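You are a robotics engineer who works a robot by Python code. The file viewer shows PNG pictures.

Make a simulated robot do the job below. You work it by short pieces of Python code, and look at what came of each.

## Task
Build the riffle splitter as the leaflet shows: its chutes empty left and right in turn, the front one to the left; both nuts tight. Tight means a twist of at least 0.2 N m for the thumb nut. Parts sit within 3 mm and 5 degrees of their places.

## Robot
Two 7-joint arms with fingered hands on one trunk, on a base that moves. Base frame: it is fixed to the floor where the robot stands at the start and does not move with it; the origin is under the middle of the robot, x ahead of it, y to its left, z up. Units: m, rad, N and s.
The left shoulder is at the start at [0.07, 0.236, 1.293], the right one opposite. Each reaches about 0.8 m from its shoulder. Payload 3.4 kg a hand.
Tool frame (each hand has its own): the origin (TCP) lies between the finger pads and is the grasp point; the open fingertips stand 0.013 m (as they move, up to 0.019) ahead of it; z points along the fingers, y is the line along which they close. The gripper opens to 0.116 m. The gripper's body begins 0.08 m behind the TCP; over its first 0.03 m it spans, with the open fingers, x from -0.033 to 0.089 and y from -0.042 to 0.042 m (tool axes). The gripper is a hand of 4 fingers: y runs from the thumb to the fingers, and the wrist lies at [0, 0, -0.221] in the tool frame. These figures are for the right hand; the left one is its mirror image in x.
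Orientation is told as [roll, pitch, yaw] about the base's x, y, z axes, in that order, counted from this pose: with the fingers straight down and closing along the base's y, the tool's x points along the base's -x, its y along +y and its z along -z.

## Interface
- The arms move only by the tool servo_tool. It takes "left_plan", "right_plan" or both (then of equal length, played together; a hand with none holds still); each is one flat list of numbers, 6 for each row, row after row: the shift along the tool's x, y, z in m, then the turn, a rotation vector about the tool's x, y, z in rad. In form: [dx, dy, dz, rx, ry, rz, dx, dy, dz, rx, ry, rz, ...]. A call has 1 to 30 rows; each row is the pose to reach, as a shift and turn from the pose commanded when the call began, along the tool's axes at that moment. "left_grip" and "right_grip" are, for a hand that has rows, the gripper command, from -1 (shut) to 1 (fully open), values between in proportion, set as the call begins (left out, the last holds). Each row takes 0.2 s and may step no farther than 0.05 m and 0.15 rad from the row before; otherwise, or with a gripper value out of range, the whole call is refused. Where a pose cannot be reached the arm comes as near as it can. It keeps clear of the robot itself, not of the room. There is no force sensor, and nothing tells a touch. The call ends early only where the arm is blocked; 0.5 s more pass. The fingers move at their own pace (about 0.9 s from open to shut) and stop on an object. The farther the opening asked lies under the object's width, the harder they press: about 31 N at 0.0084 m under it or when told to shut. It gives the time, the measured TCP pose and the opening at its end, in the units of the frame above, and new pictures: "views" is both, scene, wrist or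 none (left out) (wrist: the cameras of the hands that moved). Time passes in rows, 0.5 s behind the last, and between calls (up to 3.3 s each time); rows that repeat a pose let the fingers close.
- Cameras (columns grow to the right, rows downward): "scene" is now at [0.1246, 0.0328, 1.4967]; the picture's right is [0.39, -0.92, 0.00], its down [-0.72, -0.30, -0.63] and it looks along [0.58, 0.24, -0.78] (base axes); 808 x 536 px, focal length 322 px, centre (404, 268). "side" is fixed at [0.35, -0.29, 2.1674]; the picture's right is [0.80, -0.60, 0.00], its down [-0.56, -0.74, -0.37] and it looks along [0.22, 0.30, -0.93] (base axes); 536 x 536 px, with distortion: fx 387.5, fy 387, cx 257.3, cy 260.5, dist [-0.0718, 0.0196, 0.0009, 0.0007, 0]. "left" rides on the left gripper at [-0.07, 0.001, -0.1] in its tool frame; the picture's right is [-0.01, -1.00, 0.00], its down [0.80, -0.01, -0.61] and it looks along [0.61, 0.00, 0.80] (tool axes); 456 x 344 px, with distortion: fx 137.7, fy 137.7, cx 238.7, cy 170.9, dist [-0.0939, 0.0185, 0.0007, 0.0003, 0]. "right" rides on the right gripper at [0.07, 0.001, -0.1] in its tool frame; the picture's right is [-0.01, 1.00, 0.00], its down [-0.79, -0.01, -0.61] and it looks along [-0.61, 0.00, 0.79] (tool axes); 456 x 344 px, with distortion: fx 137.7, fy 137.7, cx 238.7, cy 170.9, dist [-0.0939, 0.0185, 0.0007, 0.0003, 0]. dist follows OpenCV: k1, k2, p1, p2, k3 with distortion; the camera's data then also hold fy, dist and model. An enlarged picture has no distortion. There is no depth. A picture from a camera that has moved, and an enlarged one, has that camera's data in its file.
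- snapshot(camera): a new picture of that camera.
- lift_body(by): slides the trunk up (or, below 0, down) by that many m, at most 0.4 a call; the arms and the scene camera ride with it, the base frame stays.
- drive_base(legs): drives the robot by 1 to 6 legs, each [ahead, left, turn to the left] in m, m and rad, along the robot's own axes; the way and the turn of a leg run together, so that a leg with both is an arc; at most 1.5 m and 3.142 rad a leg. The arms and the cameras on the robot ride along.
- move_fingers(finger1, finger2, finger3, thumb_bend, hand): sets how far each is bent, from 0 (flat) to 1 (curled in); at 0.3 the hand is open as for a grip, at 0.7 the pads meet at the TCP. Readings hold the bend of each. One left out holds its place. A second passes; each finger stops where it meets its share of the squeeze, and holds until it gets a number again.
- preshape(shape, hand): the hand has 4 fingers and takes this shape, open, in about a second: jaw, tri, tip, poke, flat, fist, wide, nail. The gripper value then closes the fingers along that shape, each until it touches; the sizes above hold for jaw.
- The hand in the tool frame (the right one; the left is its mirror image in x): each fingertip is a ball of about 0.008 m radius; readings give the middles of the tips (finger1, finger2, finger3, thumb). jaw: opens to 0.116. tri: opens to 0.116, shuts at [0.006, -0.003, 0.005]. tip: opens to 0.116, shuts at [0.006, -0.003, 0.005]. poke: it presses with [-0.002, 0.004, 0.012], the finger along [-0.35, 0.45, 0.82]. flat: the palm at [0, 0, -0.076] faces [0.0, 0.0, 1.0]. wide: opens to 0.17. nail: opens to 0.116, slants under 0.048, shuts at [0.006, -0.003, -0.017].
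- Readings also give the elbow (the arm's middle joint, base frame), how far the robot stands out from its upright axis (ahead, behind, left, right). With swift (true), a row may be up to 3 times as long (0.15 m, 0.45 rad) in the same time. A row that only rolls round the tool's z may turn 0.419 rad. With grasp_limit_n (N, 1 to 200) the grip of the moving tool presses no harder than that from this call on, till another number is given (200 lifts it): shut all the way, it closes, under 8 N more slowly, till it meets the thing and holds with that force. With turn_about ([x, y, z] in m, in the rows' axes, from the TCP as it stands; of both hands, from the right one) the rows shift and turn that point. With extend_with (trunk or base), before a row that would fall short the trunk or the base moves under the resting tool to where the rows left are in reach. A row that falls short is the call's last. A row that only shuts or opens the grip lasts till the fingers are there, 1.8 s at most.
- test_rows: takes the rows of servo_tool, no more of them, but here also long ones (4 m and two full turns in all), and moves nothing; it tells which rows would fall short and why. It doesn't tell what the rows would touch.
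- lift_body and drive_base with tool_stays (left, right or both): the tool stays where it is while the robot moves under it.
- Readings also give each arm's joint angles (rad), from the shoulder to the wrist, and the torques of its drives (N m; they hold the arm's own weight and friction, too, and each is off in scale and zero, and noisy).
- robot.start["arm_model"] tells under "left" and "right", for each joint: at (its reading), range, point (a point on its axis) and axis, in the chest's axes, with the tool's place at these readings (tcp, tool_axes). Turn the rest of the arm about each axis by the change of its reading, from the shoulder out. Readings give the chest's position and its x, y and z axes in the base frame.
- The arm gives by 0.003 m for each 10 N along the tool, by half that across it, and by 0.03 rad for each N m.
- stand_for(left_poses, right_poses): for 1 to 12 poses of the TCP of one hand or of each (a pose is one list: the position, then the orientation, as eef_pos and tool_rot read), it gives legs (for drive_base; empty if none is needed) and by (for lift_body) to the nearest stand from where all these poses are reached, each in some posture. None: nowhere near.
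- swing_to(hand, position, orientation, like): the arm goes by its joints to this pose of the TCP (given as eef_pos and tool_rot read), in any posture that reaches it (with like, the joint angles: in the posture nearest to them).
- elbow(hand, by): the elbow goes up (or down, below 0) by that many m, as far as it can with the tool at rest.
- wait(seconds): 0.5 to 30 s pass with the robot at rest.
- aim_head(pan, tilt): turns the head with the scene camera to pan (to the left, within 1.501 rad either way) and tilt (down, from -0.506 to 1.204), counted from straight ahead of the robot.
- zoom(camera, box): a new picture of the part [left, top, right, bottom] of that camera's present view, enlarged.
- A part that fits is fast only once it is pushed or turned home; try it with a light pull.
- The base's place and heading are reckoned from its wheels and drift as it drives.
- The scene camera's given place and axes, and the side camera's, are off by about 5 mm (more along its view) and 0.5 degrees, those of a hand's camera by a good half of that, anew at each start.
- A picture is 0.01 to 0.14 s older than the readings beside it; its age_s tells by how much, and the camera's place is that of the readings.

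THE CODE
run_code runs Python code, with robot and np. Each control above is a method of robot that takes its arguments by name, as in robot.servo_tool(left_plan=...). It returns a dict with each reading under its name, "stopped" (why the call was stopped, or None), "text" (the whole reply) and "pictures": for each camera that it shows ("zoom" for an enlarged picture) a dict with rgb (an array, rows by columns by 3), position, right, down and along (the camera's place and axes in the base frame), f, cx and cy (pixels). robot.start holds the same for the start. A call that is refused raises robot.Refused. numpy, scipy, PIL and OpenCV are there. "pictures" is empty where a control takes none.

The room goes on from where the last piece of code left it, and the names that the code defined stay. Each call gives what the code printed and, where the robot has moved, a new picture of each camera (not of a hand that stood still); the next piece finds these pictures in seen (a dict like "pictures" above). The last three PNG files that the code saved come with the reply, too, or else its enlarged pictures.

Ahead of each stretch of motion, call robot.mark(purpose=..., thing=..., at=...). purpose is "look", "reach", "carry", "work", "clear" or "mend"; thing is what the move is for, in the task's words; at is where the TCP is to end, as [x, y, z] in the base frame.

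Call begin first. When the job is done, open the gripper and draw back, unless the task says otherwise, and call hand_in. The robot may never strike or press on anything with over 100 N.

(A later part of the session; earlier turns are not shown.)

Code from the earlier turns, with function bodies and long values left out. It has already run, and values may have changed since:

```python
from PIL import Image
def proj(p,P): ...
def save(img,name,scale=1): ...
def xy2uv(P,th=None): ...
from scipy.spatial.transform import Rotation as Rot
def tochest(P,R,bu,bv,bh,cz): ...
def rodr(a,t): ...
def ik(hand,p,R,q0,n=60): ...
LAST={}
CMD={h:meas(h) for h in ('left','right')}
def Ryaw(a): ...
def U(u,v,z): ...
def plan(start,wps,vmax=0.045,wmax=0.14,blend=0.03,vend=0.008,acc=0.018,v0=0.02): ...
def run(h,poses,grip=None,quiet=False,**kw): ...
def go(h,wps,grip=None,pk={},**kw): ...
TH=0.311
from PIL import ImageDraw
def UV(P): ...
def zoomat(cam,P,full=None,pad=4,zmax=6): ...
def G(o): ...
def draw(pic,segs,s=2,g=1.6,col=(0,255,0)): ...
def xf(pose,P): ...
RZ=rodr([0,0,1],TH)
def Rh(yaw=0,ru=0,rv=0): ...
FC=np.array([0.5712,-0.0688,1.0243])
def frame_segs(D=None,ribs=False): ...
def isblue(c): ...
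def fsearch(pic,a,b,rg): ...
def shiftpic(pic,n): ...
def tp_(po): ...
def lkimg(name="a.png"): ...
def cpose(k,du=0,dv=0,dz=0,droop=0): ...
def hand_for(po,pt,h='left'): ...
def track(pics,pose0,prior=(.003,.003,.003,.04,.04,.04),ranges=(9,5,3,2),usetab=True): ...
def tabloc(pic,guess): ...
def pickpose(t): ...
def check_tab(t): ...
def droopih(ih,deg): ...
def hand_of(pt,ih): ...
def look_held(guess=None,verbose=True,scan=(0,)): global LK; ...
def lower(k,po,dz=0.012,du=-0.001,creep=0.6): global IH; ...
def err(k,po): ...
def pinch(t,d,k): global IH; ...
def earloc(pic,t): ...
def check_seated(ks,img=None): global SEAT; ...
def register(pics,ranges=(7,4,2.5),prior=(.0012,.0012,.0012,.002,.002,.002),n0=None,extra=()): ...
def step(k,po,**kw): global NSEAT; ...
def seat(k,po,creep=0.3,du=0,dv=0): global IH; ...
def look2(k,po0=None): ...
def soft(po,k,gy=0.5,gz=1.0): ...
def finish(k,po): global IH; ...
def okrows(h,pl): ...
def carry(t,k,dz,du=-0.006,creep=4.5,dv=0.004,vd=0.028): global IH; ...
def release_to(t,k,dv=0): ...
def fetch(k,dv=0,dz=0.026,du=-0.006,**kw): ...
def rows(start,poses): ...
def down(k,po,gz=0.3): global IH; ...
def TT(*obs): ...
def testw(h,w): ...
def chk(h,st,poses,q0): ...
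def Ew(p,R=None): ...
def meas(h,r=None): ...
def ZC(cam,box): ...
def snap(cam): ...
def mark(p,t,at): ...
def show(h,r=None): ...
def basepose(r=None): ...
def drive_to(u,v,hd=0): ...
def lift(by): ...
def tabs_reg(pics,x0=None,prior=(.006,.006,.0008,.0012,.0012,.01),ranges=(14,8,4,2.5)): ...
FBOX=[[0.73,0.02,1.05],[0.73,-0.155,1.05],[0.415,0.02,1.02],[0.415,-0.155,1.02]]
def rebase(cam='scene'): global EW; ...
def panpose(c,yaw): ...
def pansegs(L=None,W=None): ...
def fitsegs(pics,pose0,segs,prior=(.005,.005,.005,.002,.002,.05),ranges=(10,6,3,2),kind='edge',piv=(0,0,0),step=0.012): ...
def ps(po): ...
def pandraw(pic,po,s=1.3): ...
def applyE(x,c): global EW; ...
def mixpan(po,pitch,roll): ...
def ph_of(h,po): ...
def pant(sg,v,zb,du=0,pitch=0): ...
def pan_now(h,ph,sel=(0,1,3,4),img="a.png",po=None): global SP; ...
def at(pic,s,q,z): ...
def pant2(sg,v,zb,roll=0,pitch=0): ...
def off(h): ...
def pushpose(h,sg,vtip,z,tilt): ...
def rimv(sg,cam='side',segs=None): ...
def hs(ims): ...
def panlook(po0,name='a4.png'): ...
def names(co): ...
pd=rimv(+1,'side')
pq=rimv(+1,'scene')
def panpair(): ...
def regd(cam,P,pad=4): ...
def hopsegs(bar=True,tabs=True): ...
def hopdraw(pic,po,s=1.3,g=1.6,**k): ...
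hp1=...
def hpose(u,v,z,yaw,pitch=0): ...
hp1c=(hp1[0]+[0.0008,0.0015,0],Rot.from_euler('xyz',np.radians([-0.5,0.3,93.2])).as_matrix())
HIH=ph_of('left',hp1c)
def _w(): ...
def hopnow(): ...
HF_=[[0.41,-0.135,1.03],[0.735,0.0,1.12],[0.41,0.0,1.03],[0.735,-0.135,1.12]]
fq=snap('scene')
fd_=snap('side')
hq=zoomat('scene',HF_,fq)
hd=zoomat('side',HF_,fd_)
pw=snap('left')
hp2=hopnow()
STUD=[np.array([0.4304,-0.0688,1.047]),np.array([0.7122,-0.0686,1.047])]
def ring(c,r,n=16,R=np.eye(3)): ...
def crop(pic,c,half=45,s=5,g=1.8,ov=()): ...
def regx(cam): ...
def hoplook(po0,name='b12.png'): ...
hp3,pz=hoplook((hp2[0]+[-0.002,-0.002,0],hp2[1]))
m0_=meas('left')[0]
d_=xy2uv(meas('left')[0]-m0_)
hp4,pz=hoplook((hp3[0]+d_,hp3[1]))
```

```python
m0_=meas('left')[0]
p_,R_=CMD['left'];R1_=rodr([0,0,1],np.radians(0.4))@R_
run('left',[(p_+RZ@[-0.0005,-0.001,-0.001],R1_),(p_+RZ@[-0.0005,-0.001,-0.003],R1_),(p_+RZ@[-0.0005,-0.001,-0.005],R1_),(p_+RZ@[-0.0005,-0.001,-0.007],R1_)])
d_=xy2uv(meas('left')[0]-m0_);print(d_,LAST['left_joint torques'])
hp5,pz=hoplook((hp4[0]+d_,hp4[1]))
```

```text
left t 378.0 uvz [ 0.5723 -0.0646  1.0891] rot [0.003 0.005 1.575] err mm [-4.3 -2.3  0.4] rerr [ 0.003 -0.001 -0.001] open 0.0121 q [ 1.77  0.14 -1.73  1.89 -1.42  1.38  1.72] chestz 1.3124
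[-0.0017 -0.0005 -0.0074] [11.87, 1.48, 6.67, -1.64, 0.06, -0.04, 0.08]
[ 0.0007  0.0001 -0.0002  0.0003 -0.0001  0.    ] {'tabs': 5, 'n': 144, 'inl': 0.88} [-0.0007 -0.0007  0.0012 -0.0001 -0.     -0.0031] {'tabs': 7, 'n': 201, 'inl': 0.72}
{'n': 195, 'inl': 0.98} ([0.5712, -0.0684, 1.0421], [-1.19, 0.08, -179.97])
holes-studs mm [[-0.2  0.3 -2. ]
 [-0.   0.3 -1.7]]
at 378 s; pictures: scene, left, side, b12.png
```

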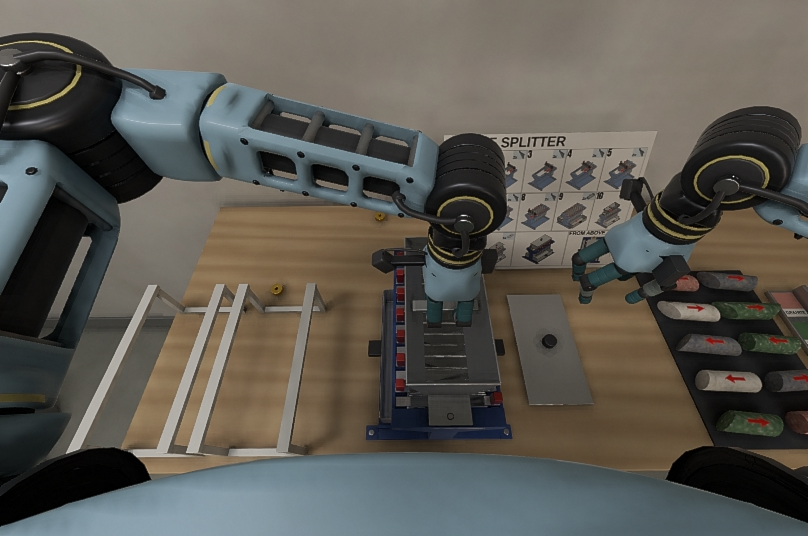

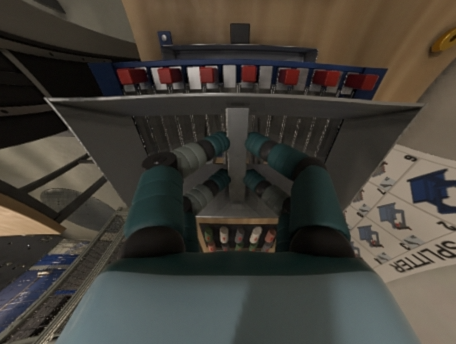

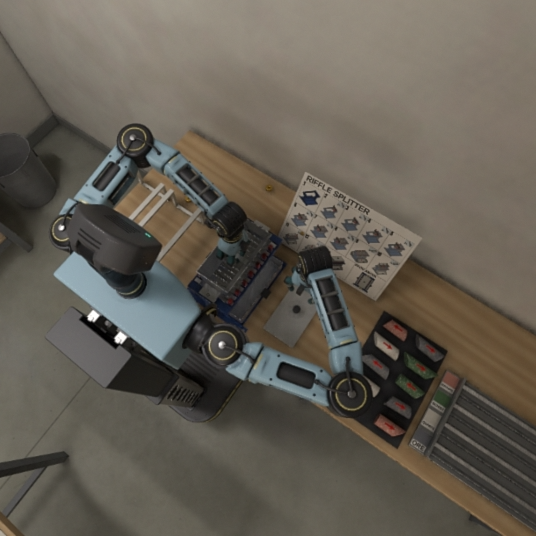

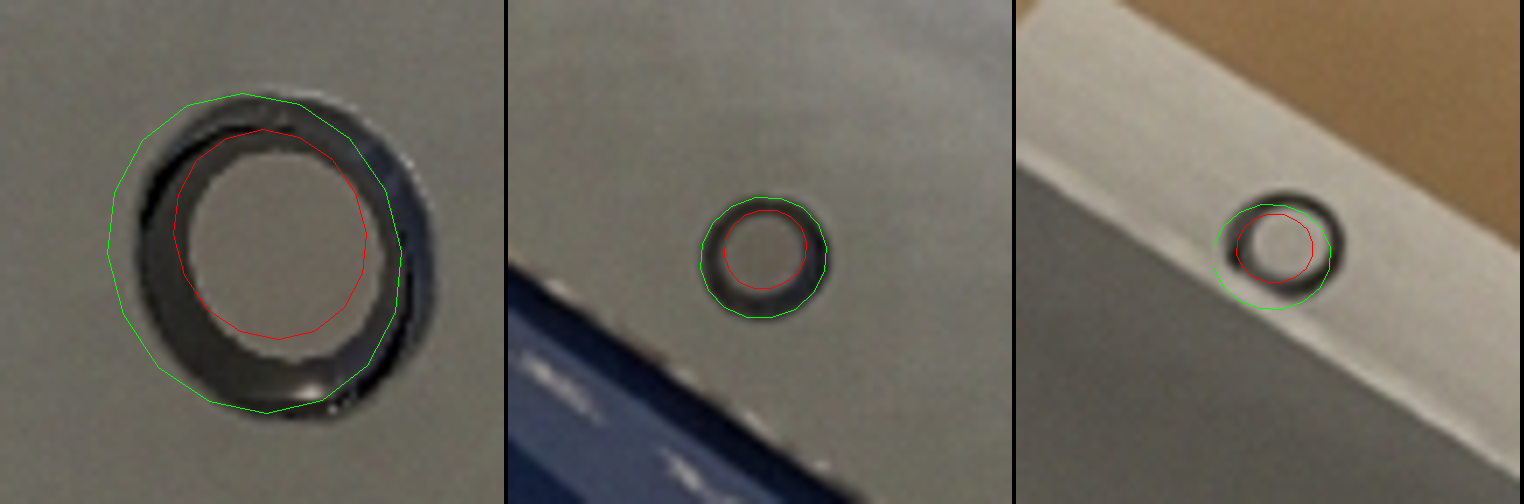

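```python
m0_=meas('left')[0]
go('left',[(CMD['left'][0]+RZ@[0.0003,0,-0.0195],CMD['left'][1],0.005)],pk=dict(v0=0.003,vend=0.002))
d_=xy2uv(meas('left')[0]-m0_);print(d_,LAST['left_joint torques'])
hp6,pz=hoplook((hp5[0]+d_,hp5[1]))
```

```text
left t 379.4 uvz [ 0.5731 -0.0657  1.0712] rot [0.003 0.006 1.575] err mm [-3.8 -3.4  2. ] rerr [ 0.002 -0.002 -0.001] open 0.0122 q [ 1.74  0.14 -1.77  1.88 -1.46  1.35  1.73] chestz 1.3125
[ 0.0008 -0.0011 -0.0179] [10.96, 1.21, 5.6, -1.59, 0.02, -0.11, 0.05]
[ 0.0008  0.0002 -0.0006  0.0002 -0.0001  0.0001] {'tabs': 7, 'n': 173, 'inl': 0.86} [-0.0005 -0.0007  0.001  -0.      0.0001 -0.0035] {'tabs': 7, 'n': 197, 'inl': 0.73}
{'n': 203, 'inl': 0.99} ([0.5702, -0.07, 1.0262], [-0.52, 0.14, 179.93])
holes-studs mm [[ -1.2  -1.1 -18.1]
 [ -1.   -1.7 -17.4]]
at 379 s; pictures: scene, left, side, b12.png
```

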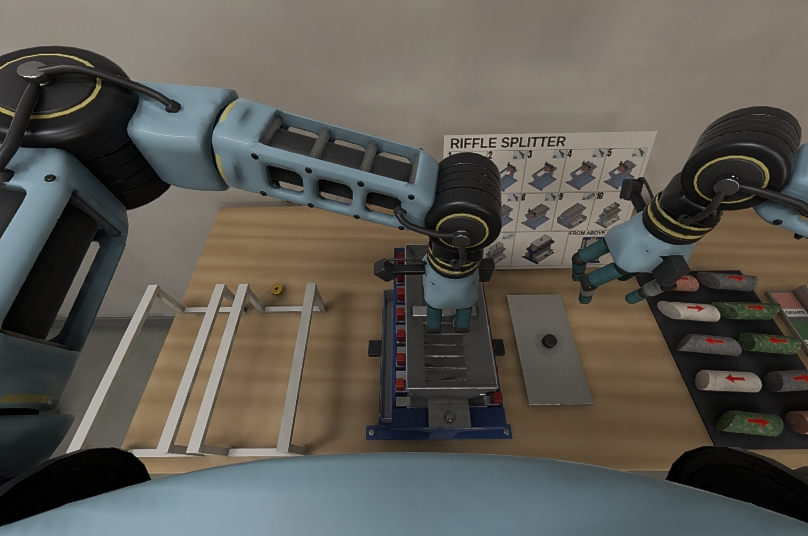

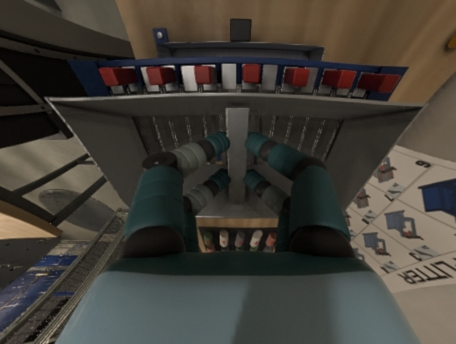

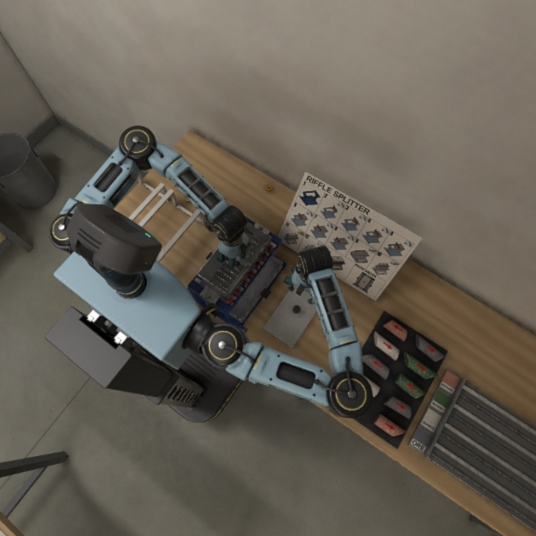

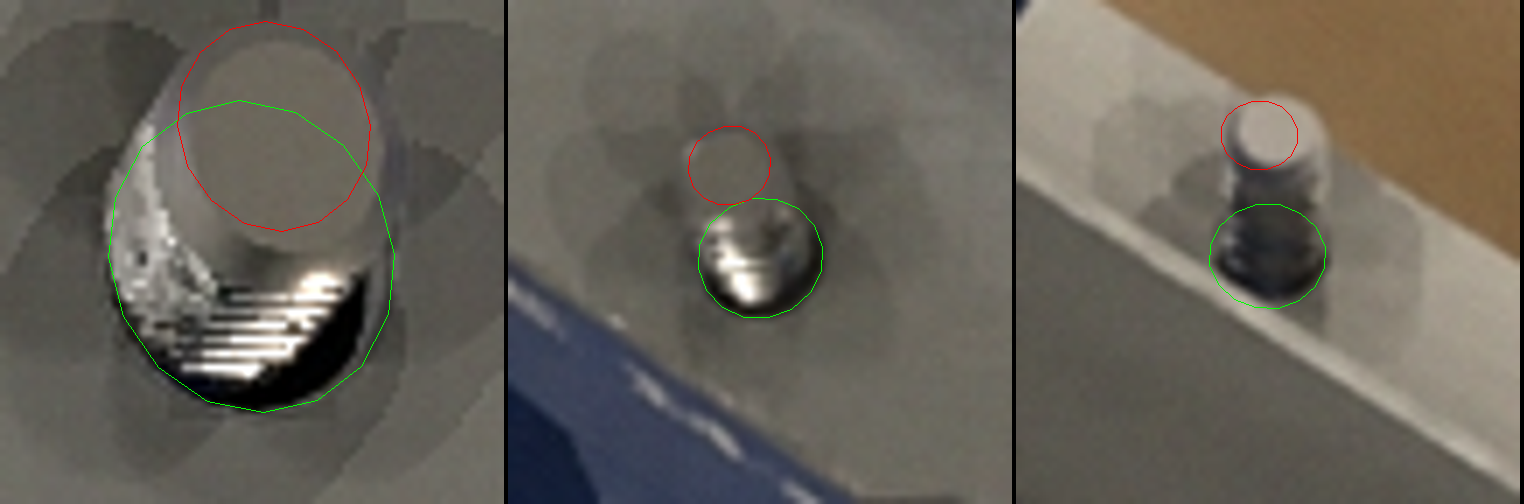

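```python
fq=snap('scene');fd_=snap('side')
zq=ZC('scene',[60,280,200,373]);save(np.clip(zq['rgb']*2,0,255),'a13.png',1.3)
zd=ZC('side',[0,80,200,280]);save(np.clip(zd['rgb']*1.8,0,255),'b13.png',1.8)
print('table back edge',at(fq,1,(300,206),0.85),at(fq,1,(420,204),0.85))
print({k:v for k,v in LAST.items() if k not in('text','pictures') and 'left' not in k and 'right' not in k})
print(LAST['text'])
```

```text
table back edge [1.0008 0.2826 0.85  ] [ 1.002  -0.0533  0.85  ]
{'stopped': None, 'time': 379.4, 'robot x, y, heading': [0.2318, 0.0633, 0.313], 'stands out': [0.448, 0.263, 0.304, 0.571], 'chest position': [0.2359, 0.0634, 1.3125], 'chest axes': [[0.9527, 0.3037, -0.0025], [-0.3037, 0.9528, 0.0013], [0.0028, -0.0005, 1.0]], 'head pan, tilt': [0.0, 1.0]}
time: 379.4
left_eef_pos: [0.5625, 0.1105, 1.0712]
left_tool_rot: [0.003, 0.006, 1.886]
left_opening: 0.0122
left_shape: jaw
left_bend: [0.67, 0.67, 0.68, 0.66]
left_fingertips: [[-0.0191, 0.0131, 0.0032], [0.0194, 0.0136, 0.0042], [0.0189, -0.0121, 0.0047], [-0.0177, -0.0121, 0.004]]
left_joint angles: [1.745, 0.136, -1.766, 1.885, -1.456, 1.349, 1.726]
left_joint torques: [10.96, 1.21, 5.6, -1.59, 0.02, -0.11, 0.05]
left_elbow: [0.4822, 0.3991, 1.3555]
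right_eef_pos: [0.6569, -0.1053, 1.0975]
right_tool_rot: [-0.001, 0.006, -2.834]
right_opening: 0.0497
right_shape: jaw
right_bend: [0.53, 0.53, 0.53, 0.52]
right_fingertips: [[0.0189, 0.0335, 0.0052], [-0.0193, 0.0331, 0.0048], [-0.0199, -0.0336, 0.0051], [0.0192, -0.0321, 0.0044]]
right_joint angles: [1.724, 1.445, -1.7, 2.325, -1.546, 1.571, -0.691]
right_joint torques: [6.37, -0.54, 5.27, -0.62, -0.08, 0.02, -0.09]
right_elbow: [0.5146, -0.3754, 1.3204]
left joints allow a turn about the tool's z of: [4.712, -1.222]
trunk travel left (down, up): [-0.817, 0.123]
robot x, y, heading: [0.2318, 0.0633, 0.313]
stands out: [0.448, 0.263, 0.304, 0.571]
chest position: [0.2359, 0.0634, 1.3125]
chest axes: [[0.9527, 0.3037, -0.0025], [-0.3037, 0.9528, 0.0013], [0.0028, -0.0005, 1.0]]
head pan, tilt: [0.0, 1.0]
at 379 s; pictures: a13.png, b13.png
```

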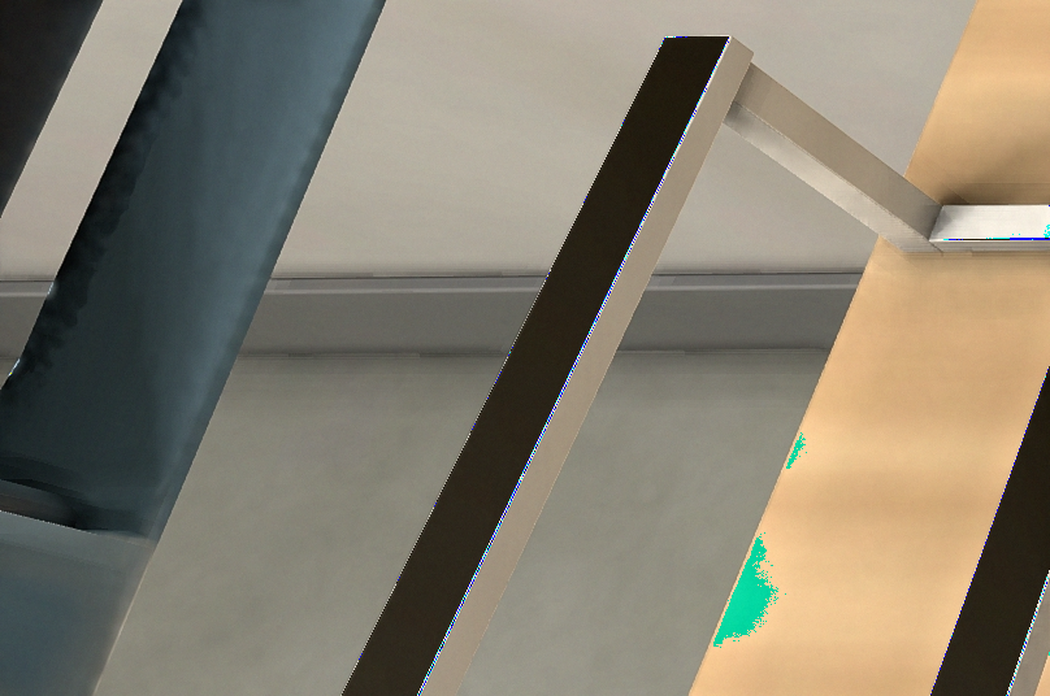

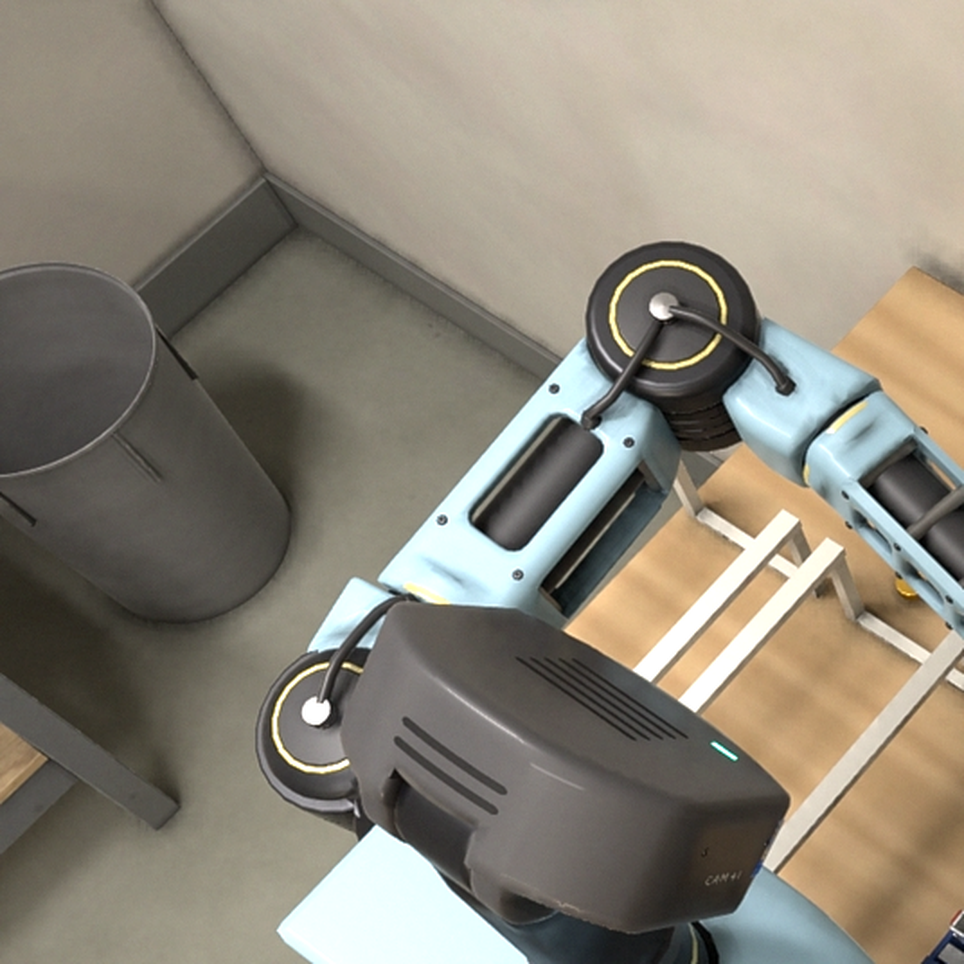

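```python
print('skirting foot',at(zq,1.3,(380,353),0.0),at(zq,1.3,(720,350),0.0),at(zd,1.8,(298,226),0),at(zd,1.8,(520,364),0))
for z_ in(0.08,0.1,0.12): print(z_,at(zq,1.3,(380,277),z_),at(zq,1.3,(380,293),z_),at(zd,1.8,(263,171),z_),at(zd,1.8,(263,178),z_))
q_=LAST['left_joint angles']
NUT2=np.array([0.951,0.0562,0.863]);NUT1=np.array([0.7292,0.2865,0.863])
def pinchpose(c,R,side): # side +1: pair away from the camera (left hand), -1: camera pair; c = uvz of the middle between the two tips
    return (U(*c)-R@[side*0.0188,0,0.0045],R)
def chk2(st,poses,q0,h='left'):
    for p,R in poses:
        pp_,Rr=tochest(p,R,st[0],st[1],st[3] if len(st)>3 else 0,st[2]);q,e=ik(h,pp_,Rr,q0,150);q0=q
        print('  ',xy2uv(p).round(3),round(e,4),q.round(2))
for st in[(0.242,-0.014,1.31),(0.30,-0.10,1.31),(0.32,-0.12,1.31),(0.30,-0.10,1.27),(0.29,-0.06,1.29,-0.2),(0.28,-0.05,1.29,-0.3)]:
    print(st)
    chk2(st,[pinchpose([0.951,0.056,0.859],Ryaw(np.radians(a)),s) for a,s in((135,1),(90,1),(0,-1))]+[pinchpose([0.7122,-0.0686,1.04],Ryaw(0),1),pinchpose([0.7122,-0.0686,1.04],Rh(0,0,np.radians(30)),1)],[1.3,0.3,-1.77,0.9,-1.5,1.2,1.0])
```

```text
skirting foot [1.0071 1.4875 0.    ] [1.0067 1.2562 0.    ] [1.0019 1.9084 0.    ] [1.0088 1.4459 0.    ]
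0.08 [1.026 1.434 0.08 ] [1.0146 1.4284 0.08  ] [1.0174 1.9444 0.08  ] [1.0079 1.9344 0.08  ]
0.1 [1.0167 1.4137 0.1   ] [1.0055 1.4082 0.1   ] [1.01   1.9221 0.1   ] [1.0006 1.9122 0.1   ]
0.12 [1.0074 1.3934 0.12  ] [0.9963 1.388  0.12  ] [1.0025 1.8999 0.12  ] [0.9932 1.89   0.12  ]
(0.242, -0.014, 1.31)
   [0.938 0.069 0.863] 0.0985 [ 1.19 -0.16 -1.86  0.1  -1.31  1.09  1.06]
   [0.951 0.075 0.863] 0.1088 [ 1.19 -0.15 -1.9   0.1  -1.24  1.08  0.26]
   [0.932 0.056 0.863] 0.0861 [ 1.21 -0.15 -2.04  0.17 -1.15  1.01 -1.25]
   [ 0.731 -0.069  1.044] 0.0835 [ 1.46 -0.37 -1.77  0.06 -1.17  1.64 -1.13]
   [ 0.731 -0.069  1.034] 0.0298 [ 1.44 -0.37 -1.79  0.06 -1.13  1.85 -1.01]
(0.3, -0.1, 1.31)
   [0.938 0.069 0.863] 0.0371 [ 1.19 -0.05 -1.9   0.1  -1.26  1.13  0.94]
   [0.951 0.075 0.863] 0.0471 [ 1.2  -0.03 -1.99  0.12 -1.16  1.12  0.15]
   [0.932 0.056 0.863] 0.0314 [ 1.3   0.11 -2.07  0.5  -1.2   1.03 -1.2 ]
   [ 0.731 -0.069  1.044] 0.0001 [ 1.92  0.29 -2.09  1.73 -1.28  1.13 -0.29]
   [ 0.731 -0.069  1.034] 0.0 [ 1.66  0.12 -2.03  1.1  -0.87  1.56 -0.74]
(0.32, -0.12, 1.31)
   [0.938 0.069 0.863] 0.0156 [ 1.17 -0.07 -1.79  0.06 -1.37  1.16  0.87]
   [0.951 0.075 0.863] 0.0292 [ 1.19 -0.01 -1.97  0.11 -1.19  1.14  0.12]
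   [0.932 0.056 0.863] 0.0107 [ 1.18 -0.06 -1.93  0.07 -1.26  1.14 -1.43]
   [ 0.731 -0.069  1.044] 0.1291 [ 1.42 -0.37 -1.57  0.06 -1.54  1.89 -1.12]
   [ 0.731 -0.069  1.034] 0.0596 [ 1.37 -0.37 -2.54  0.06 -0.48  1.98 -1.15]
(0.3, -0.1, 1.27)
   [0.938 0.069 0.863] 0.024 [ 1.26 -0.06 -1.91  0.09 -1.26  1.22  0.94]
   [0.951 0.075 0.863] 0.0341 [ 1.27 -0.03 -2.03  0.12 -1.12  1.19  0.15]
   [0.932 0.056 0.863] 0.0211 [ 1.36  0.08 -2.07  0.46 -1.18  1.13 -1.23]
   [ 0.731 -0.069  1.044] 0.0 [ 1.99  0.32 -2.05  1.74 -1.21  1.19 -0.31]
   [ 0.731 -0.069  1.034] 0.0001 [ 1.74  0.14 -2.01  1.14 -0.83  1.61 -0.71]
(0.29, -0.06, 1.29, -0.2)
   [0.938 0.069 0.863] 0.0002 [ 1.23  0.19 -1.74  0.29 -1.45  1.19  1.09]
   [0.951 0.075 0.863] 0.0088 [ 1.22  0.1  -1.72  0.1  -1.42  1.18  0.2 ]
   [0.932 0.056 0.863] 0.0001 [ 1.24  0.23 -1.75  0.42 -1.47  1.18 -1.17]
   [ 0.731 -0.069  1.044] 0.0 [ 1.66  0.56 -1.75  1.83 -1.53  1.43 -0.11]
   [ 0.731 -0.069  1.034] 0.0001 [ 1.53  0.4  -1.71  1.28 -1.1   1.66 -0.5 ]
(0.28, -0.05, 1.29, -0.3)
   [0.938 0.069 0.863] 0.0002 [ 1.25  0.44 -1.76  0.59 -1.46  1.15  1.24]
   [0.951 0.075 0.863] 0.0004 [ 1.22  0.25 -1.7   0.2  -1.42  1.19  0.25]
   [0.932 0.056 0.863] 0.0 [ 1.25  0.44 -1.74  0.64 -1.5   1.16 -1.06]
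   [ 0.731 -0.069  1.044] 0.0001 [ 1.64  0.68 -1.72  1.88 -1.55  1.45 -0.08]
   [ 0.731 -0.069  1.034] 0.0001 [ 1.51  0.53 -1.69  1.35 -1.12  1.65 -0.46]
at 379 s; pictures: none, as the robot has not moved
```

```python
pl_=snap('left');pr_=snap('right')
def grid_(pic,us,v,s):
    sg=[]
    for u in us:
        zz=np.linspace(0.3,1.15,12);sg+=[((u,v,a),(u,v,b)) for a,b in zip(zz[:-1],zz[1:])]
    sg=[q for q in sg if ((UV(list(q))-pic['position'])@pic['along']).min()>0.12]
    return draw(pic,sg,s,2.0)
save(grid_(pl_,[0.375,0.30,0.2],0.07,2.5),'a14.png');save(grid_(pr_,[0.375,0.30,0.2],-0.10,2.5),'b14.png')
zd=ZC('side',[20,230,280,450]);save(np.clip(zd['rgb']*2.0,0,255),'c14.png',1.8)
```

```text
at 379 s; pictures: a14.png, b14.png, c14.png
```

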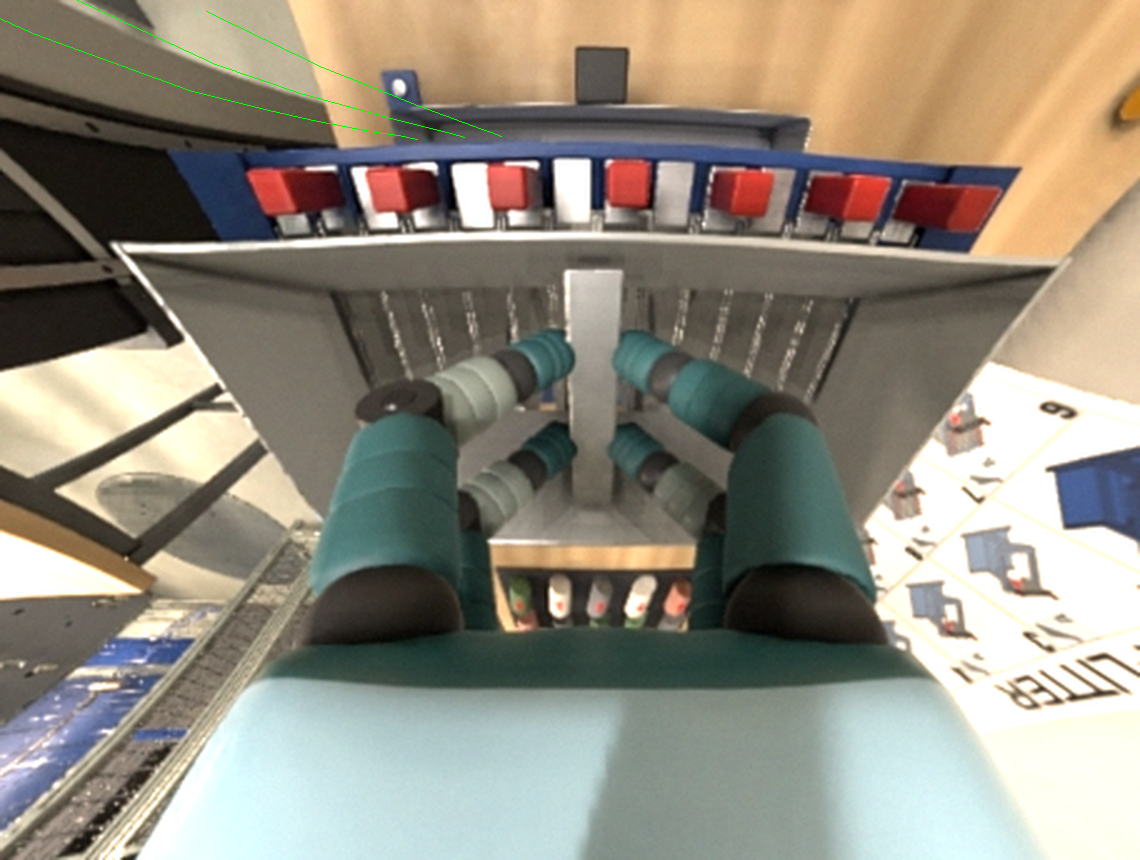

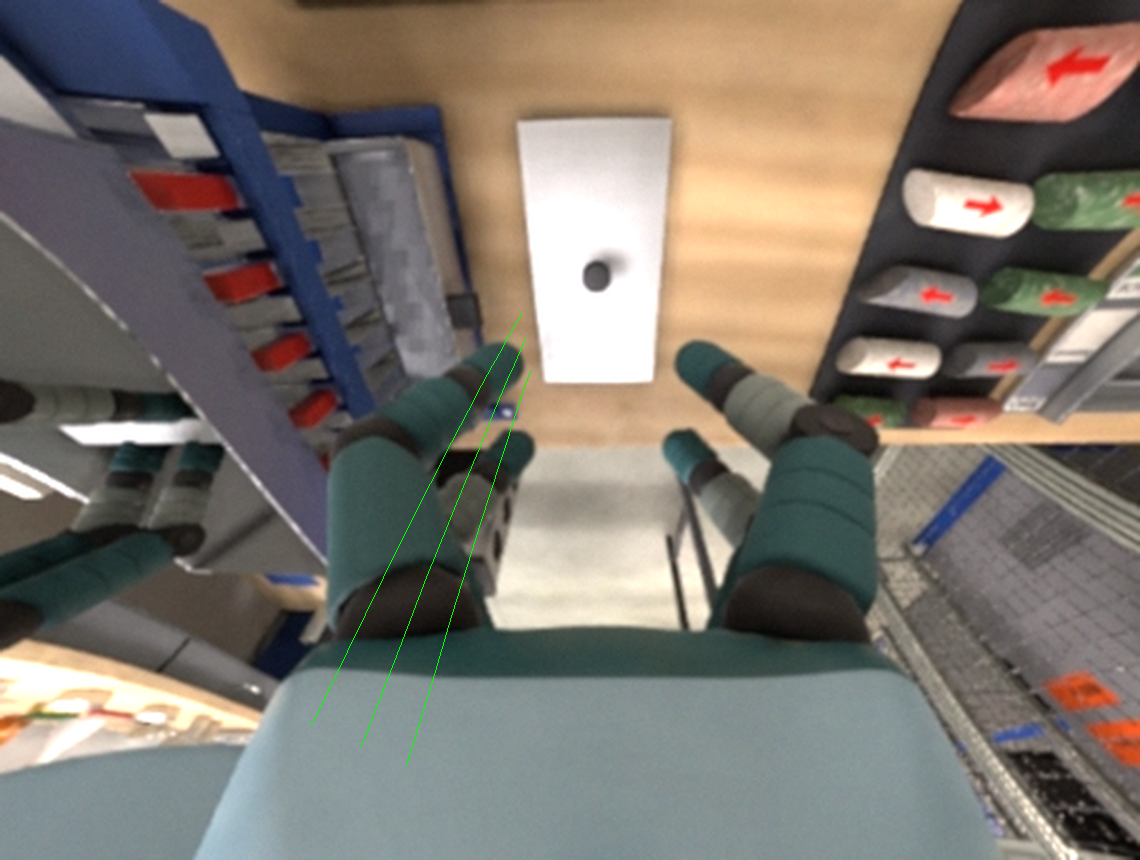

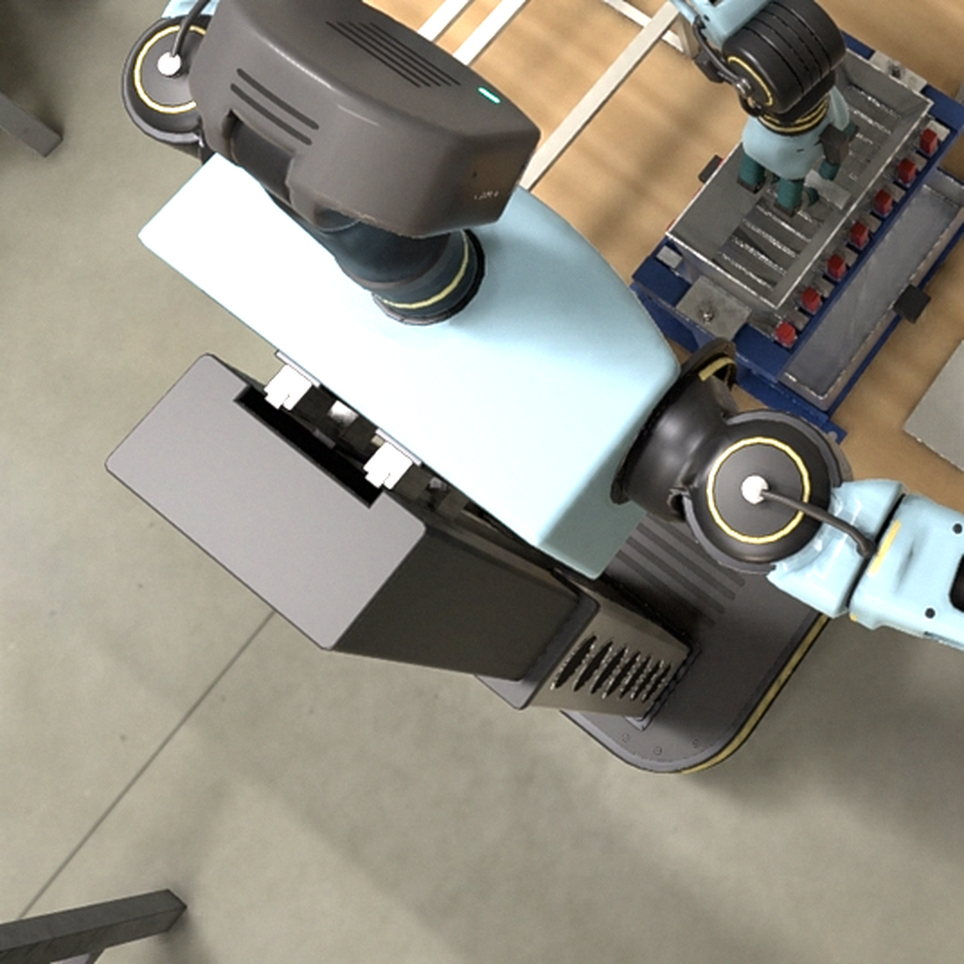

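```python
ST1=(0.29,-0.05,-0.33)
def _w():
    o=RZ@[0.0035,0.002,0];p,R=CMD['left']
    b0,h0=basepose();b0=xy2uv(b0);dh=ST1[2]-(h0-TH)
    pre=np.array([0.905,0.07,0.99]);rel=rodr([0,0,1],-dh)@(pre-[ST1[0],ST1[1],0]);now=rel+[b0[0],b0[1],0];print(b0,h0-TH,now)
    yaw=np.radians(165)-dh
    w=[(p+[0,0,0.07],R,0.03),(U(0.64,0.08,1.15)+o,Ryaw(np.radians(110))),(U(0.74,0.23,1.08)+o,Ryaw(np.radians(155))),(U(*now)+o,Ryaw(yaw))]
    okrows('left',plan(CMD['left'],w));return w
w1_=_w()
mark('clear','hopper',CMD['left'][0]+[0,0,0.07])
run('left',[CMD['left']],grip=G(0.037),quiet=True)
hp7,pz=hoplook(hp6)
mark('reach','thumb nut',U(0.933,0.061,0.8635))
go('left',w1_,pk=dict(blend=0.05,v0=0.01))
hp8,pz=hoplook(hp7,'b13.png')
save(hs([hopdraw(pz[3],hp8,1.3),hopdraw(pz[4],hp8,1.3)]),'c12.png')
```

```text
[ 0.2438 -0.0095  0.    ] 0.0021299444070956297 [0.7861 0.3045 0.99  ]
[ 0.0008  0.0004 -0.0005 -0.0002 -0.     -0.0001] {'tabs': 7, 'n': 183, 'inl': 0.81} [-0.0006 -0.0008  0.0011  0.      0.0002 -0.0038] {'tabs': 7, 'n': 199, 'inl': 0.71}
{'n': 192, 'inl': 0.98} ([0.5696, -0.0698, 1.0257], [-0.62, -0.37, 179.99])
holes-studs mm [[ -1.8  -1.1 -17.4]
 [ -1.6  -1.3 -19.3]]
left t 385.4 uvz [0.7875 0.3044 0.9915] rot [-0.005  0.002 -3.073] err mm [-2.1 -2.   1.5] rerr [ 0.005  0.    -0.002] open 0.0372 q [ 1.6   0.85 -1.92  1.36 -1.49  1.25  2.14] chestz 1.3125
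[ 0.0009  0.0001 -0.0006  0.0003  0.0001 -0.0001] {'tabs': 6, 'n': 164, 'inl': 0.88} [-0.0006 -0.0008  0.0009 -0.0001 -0.     -0.0029] {'tabs': 7, 'n': 200, 'inl': 0.71}
{'n': 214, 'inl': 0.98} ([0.5696, -0.0698, 1.0257], [-0.61, -0.38, -179.94])
holes-studs mm [[ -1.8  -1.2 -17.4]
 [ -1.6  -1.1 -19.2]]
at 385 s; pictures: scene, left, side, b12.png, b13.png, c12.png
```

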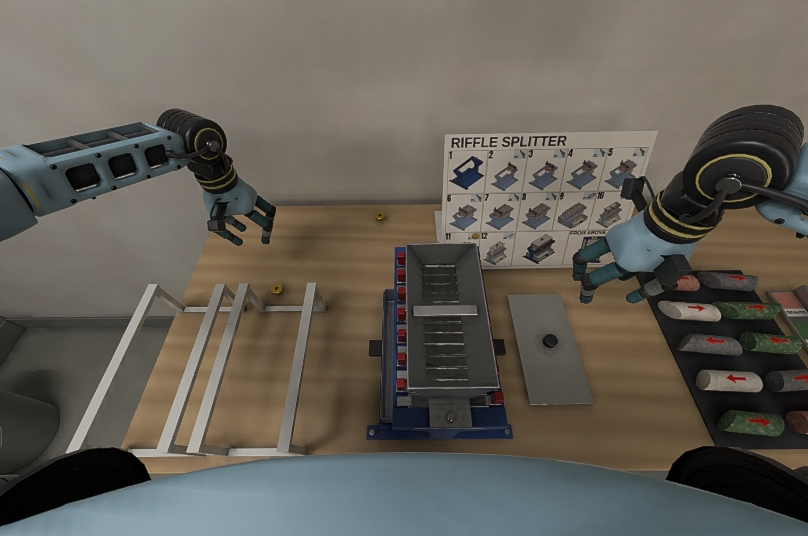

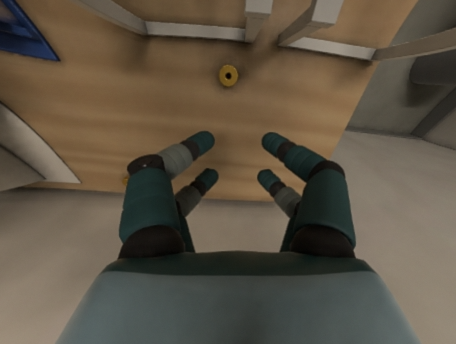

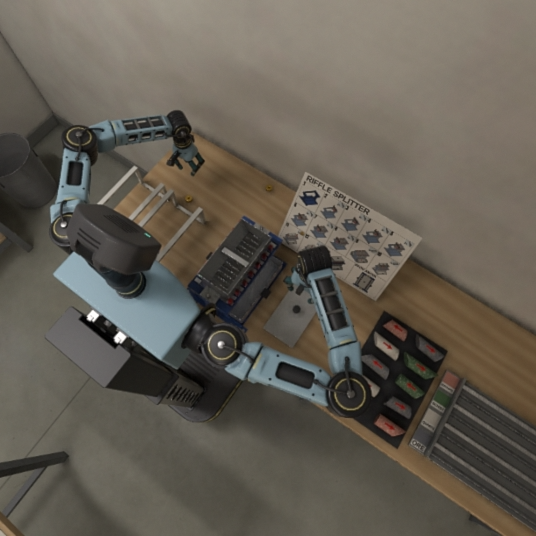

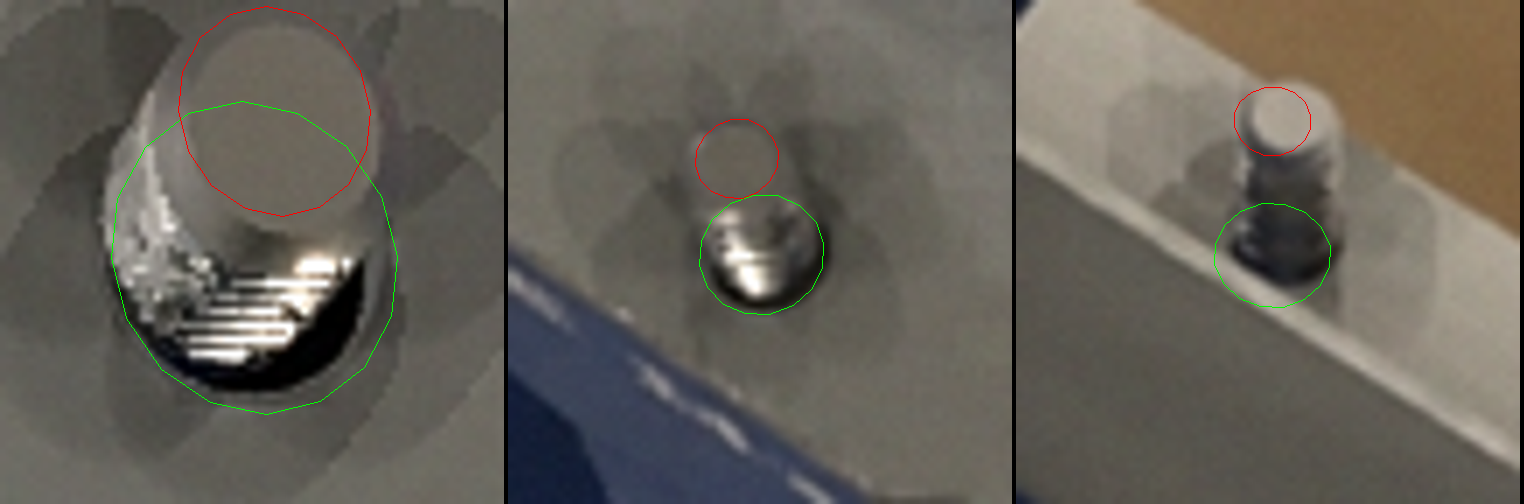

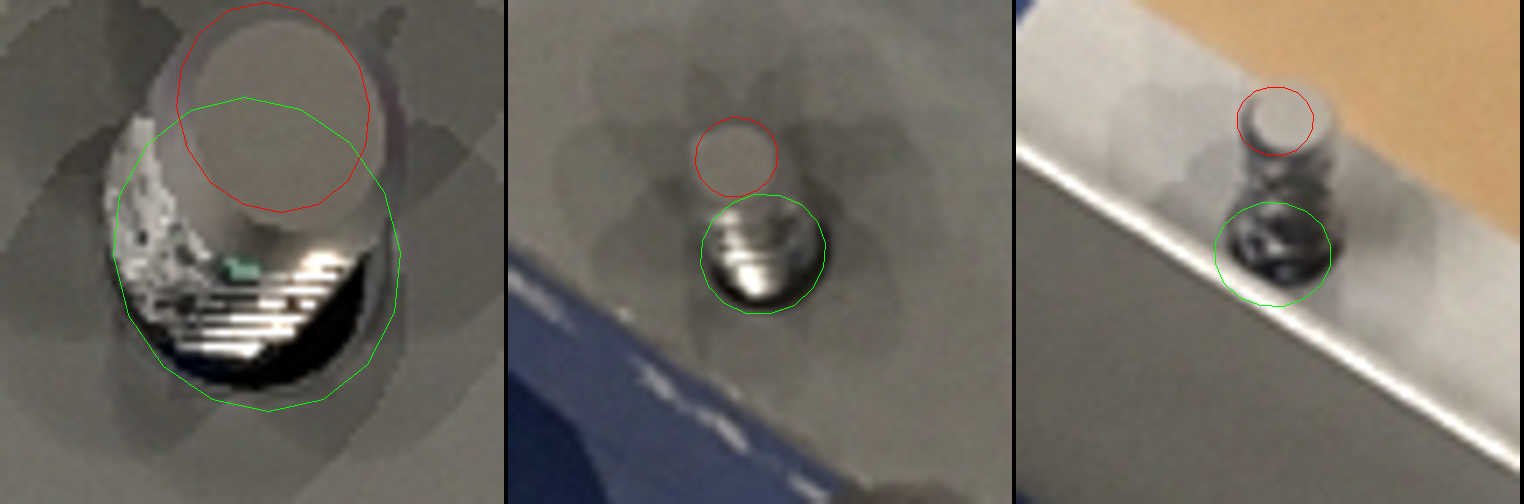

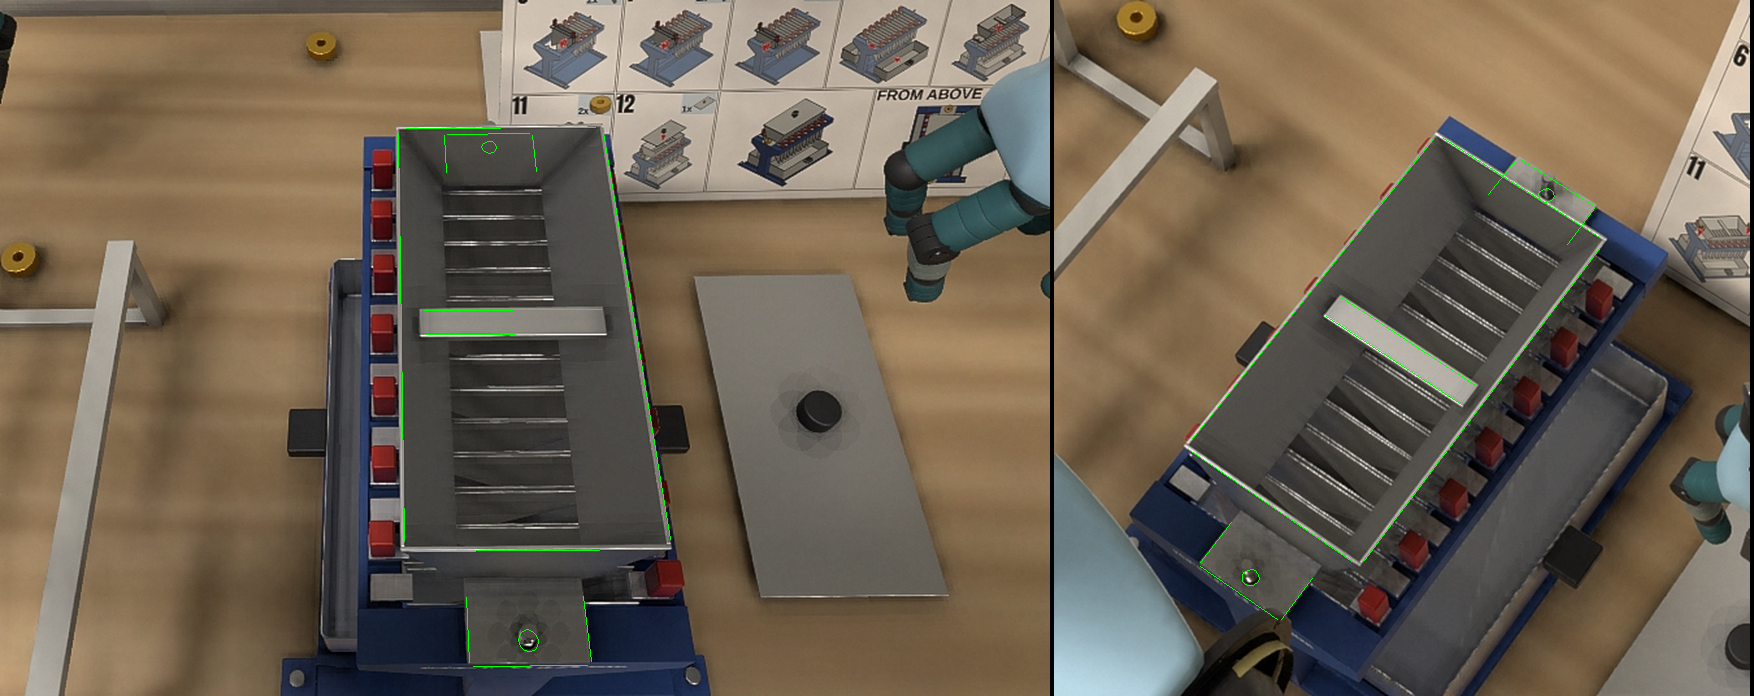

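```python
HP=(np.array([0.5704,-0.0696,1.025]),Rot.from_euler('z',np.pi).as_matrix())
drive_to(*ST1)
show('left');show('right')
fq=snap('scene');zq=zoomat('scene',FBOX,fq,pad=10)
x_,inf=tabs_reg([zq]);print(x_.round(4),inf)
save(hs([hopdraw(zq,HP,1.2),hopdraw(shiftpic(zq,x_),HP,1.2)]),'a15.png')
```

```text
base [ 0.2904 -0.0513  0.    ] -0.3179 None
left t 387.3 uvz [0.9032 0.077  0.9932] rot [-0.004 -0.001  2.888] err mm [-4.7  0.1  3.2] rerr [ 0.004  0.001 -0.004] open 0.0372 q [ 1.6   0.85 -1.92  1.36 -1.48  1.25  2.13] chestz 1.3103
right t 387.3 uvz [ 0.5319 -0.4358  1.0988] rot [0.    0.004 2.817] err mm [-11.    3.4   2. ] rerr [-0.    -0.004 -0.004] open 0.0497 q [ 1.73  1.45 -1.7   2.32 -1.54  1.57 -0.7 ] chestz 1.3103
[ 0.003  -0.0016 -0.0004 -0.0005 -0.     -0.0049] {'tabs': 3, 'n': 147, 'inl': 0.71}
at 387 s; pictures: scene, right, left, side, a15.png
```

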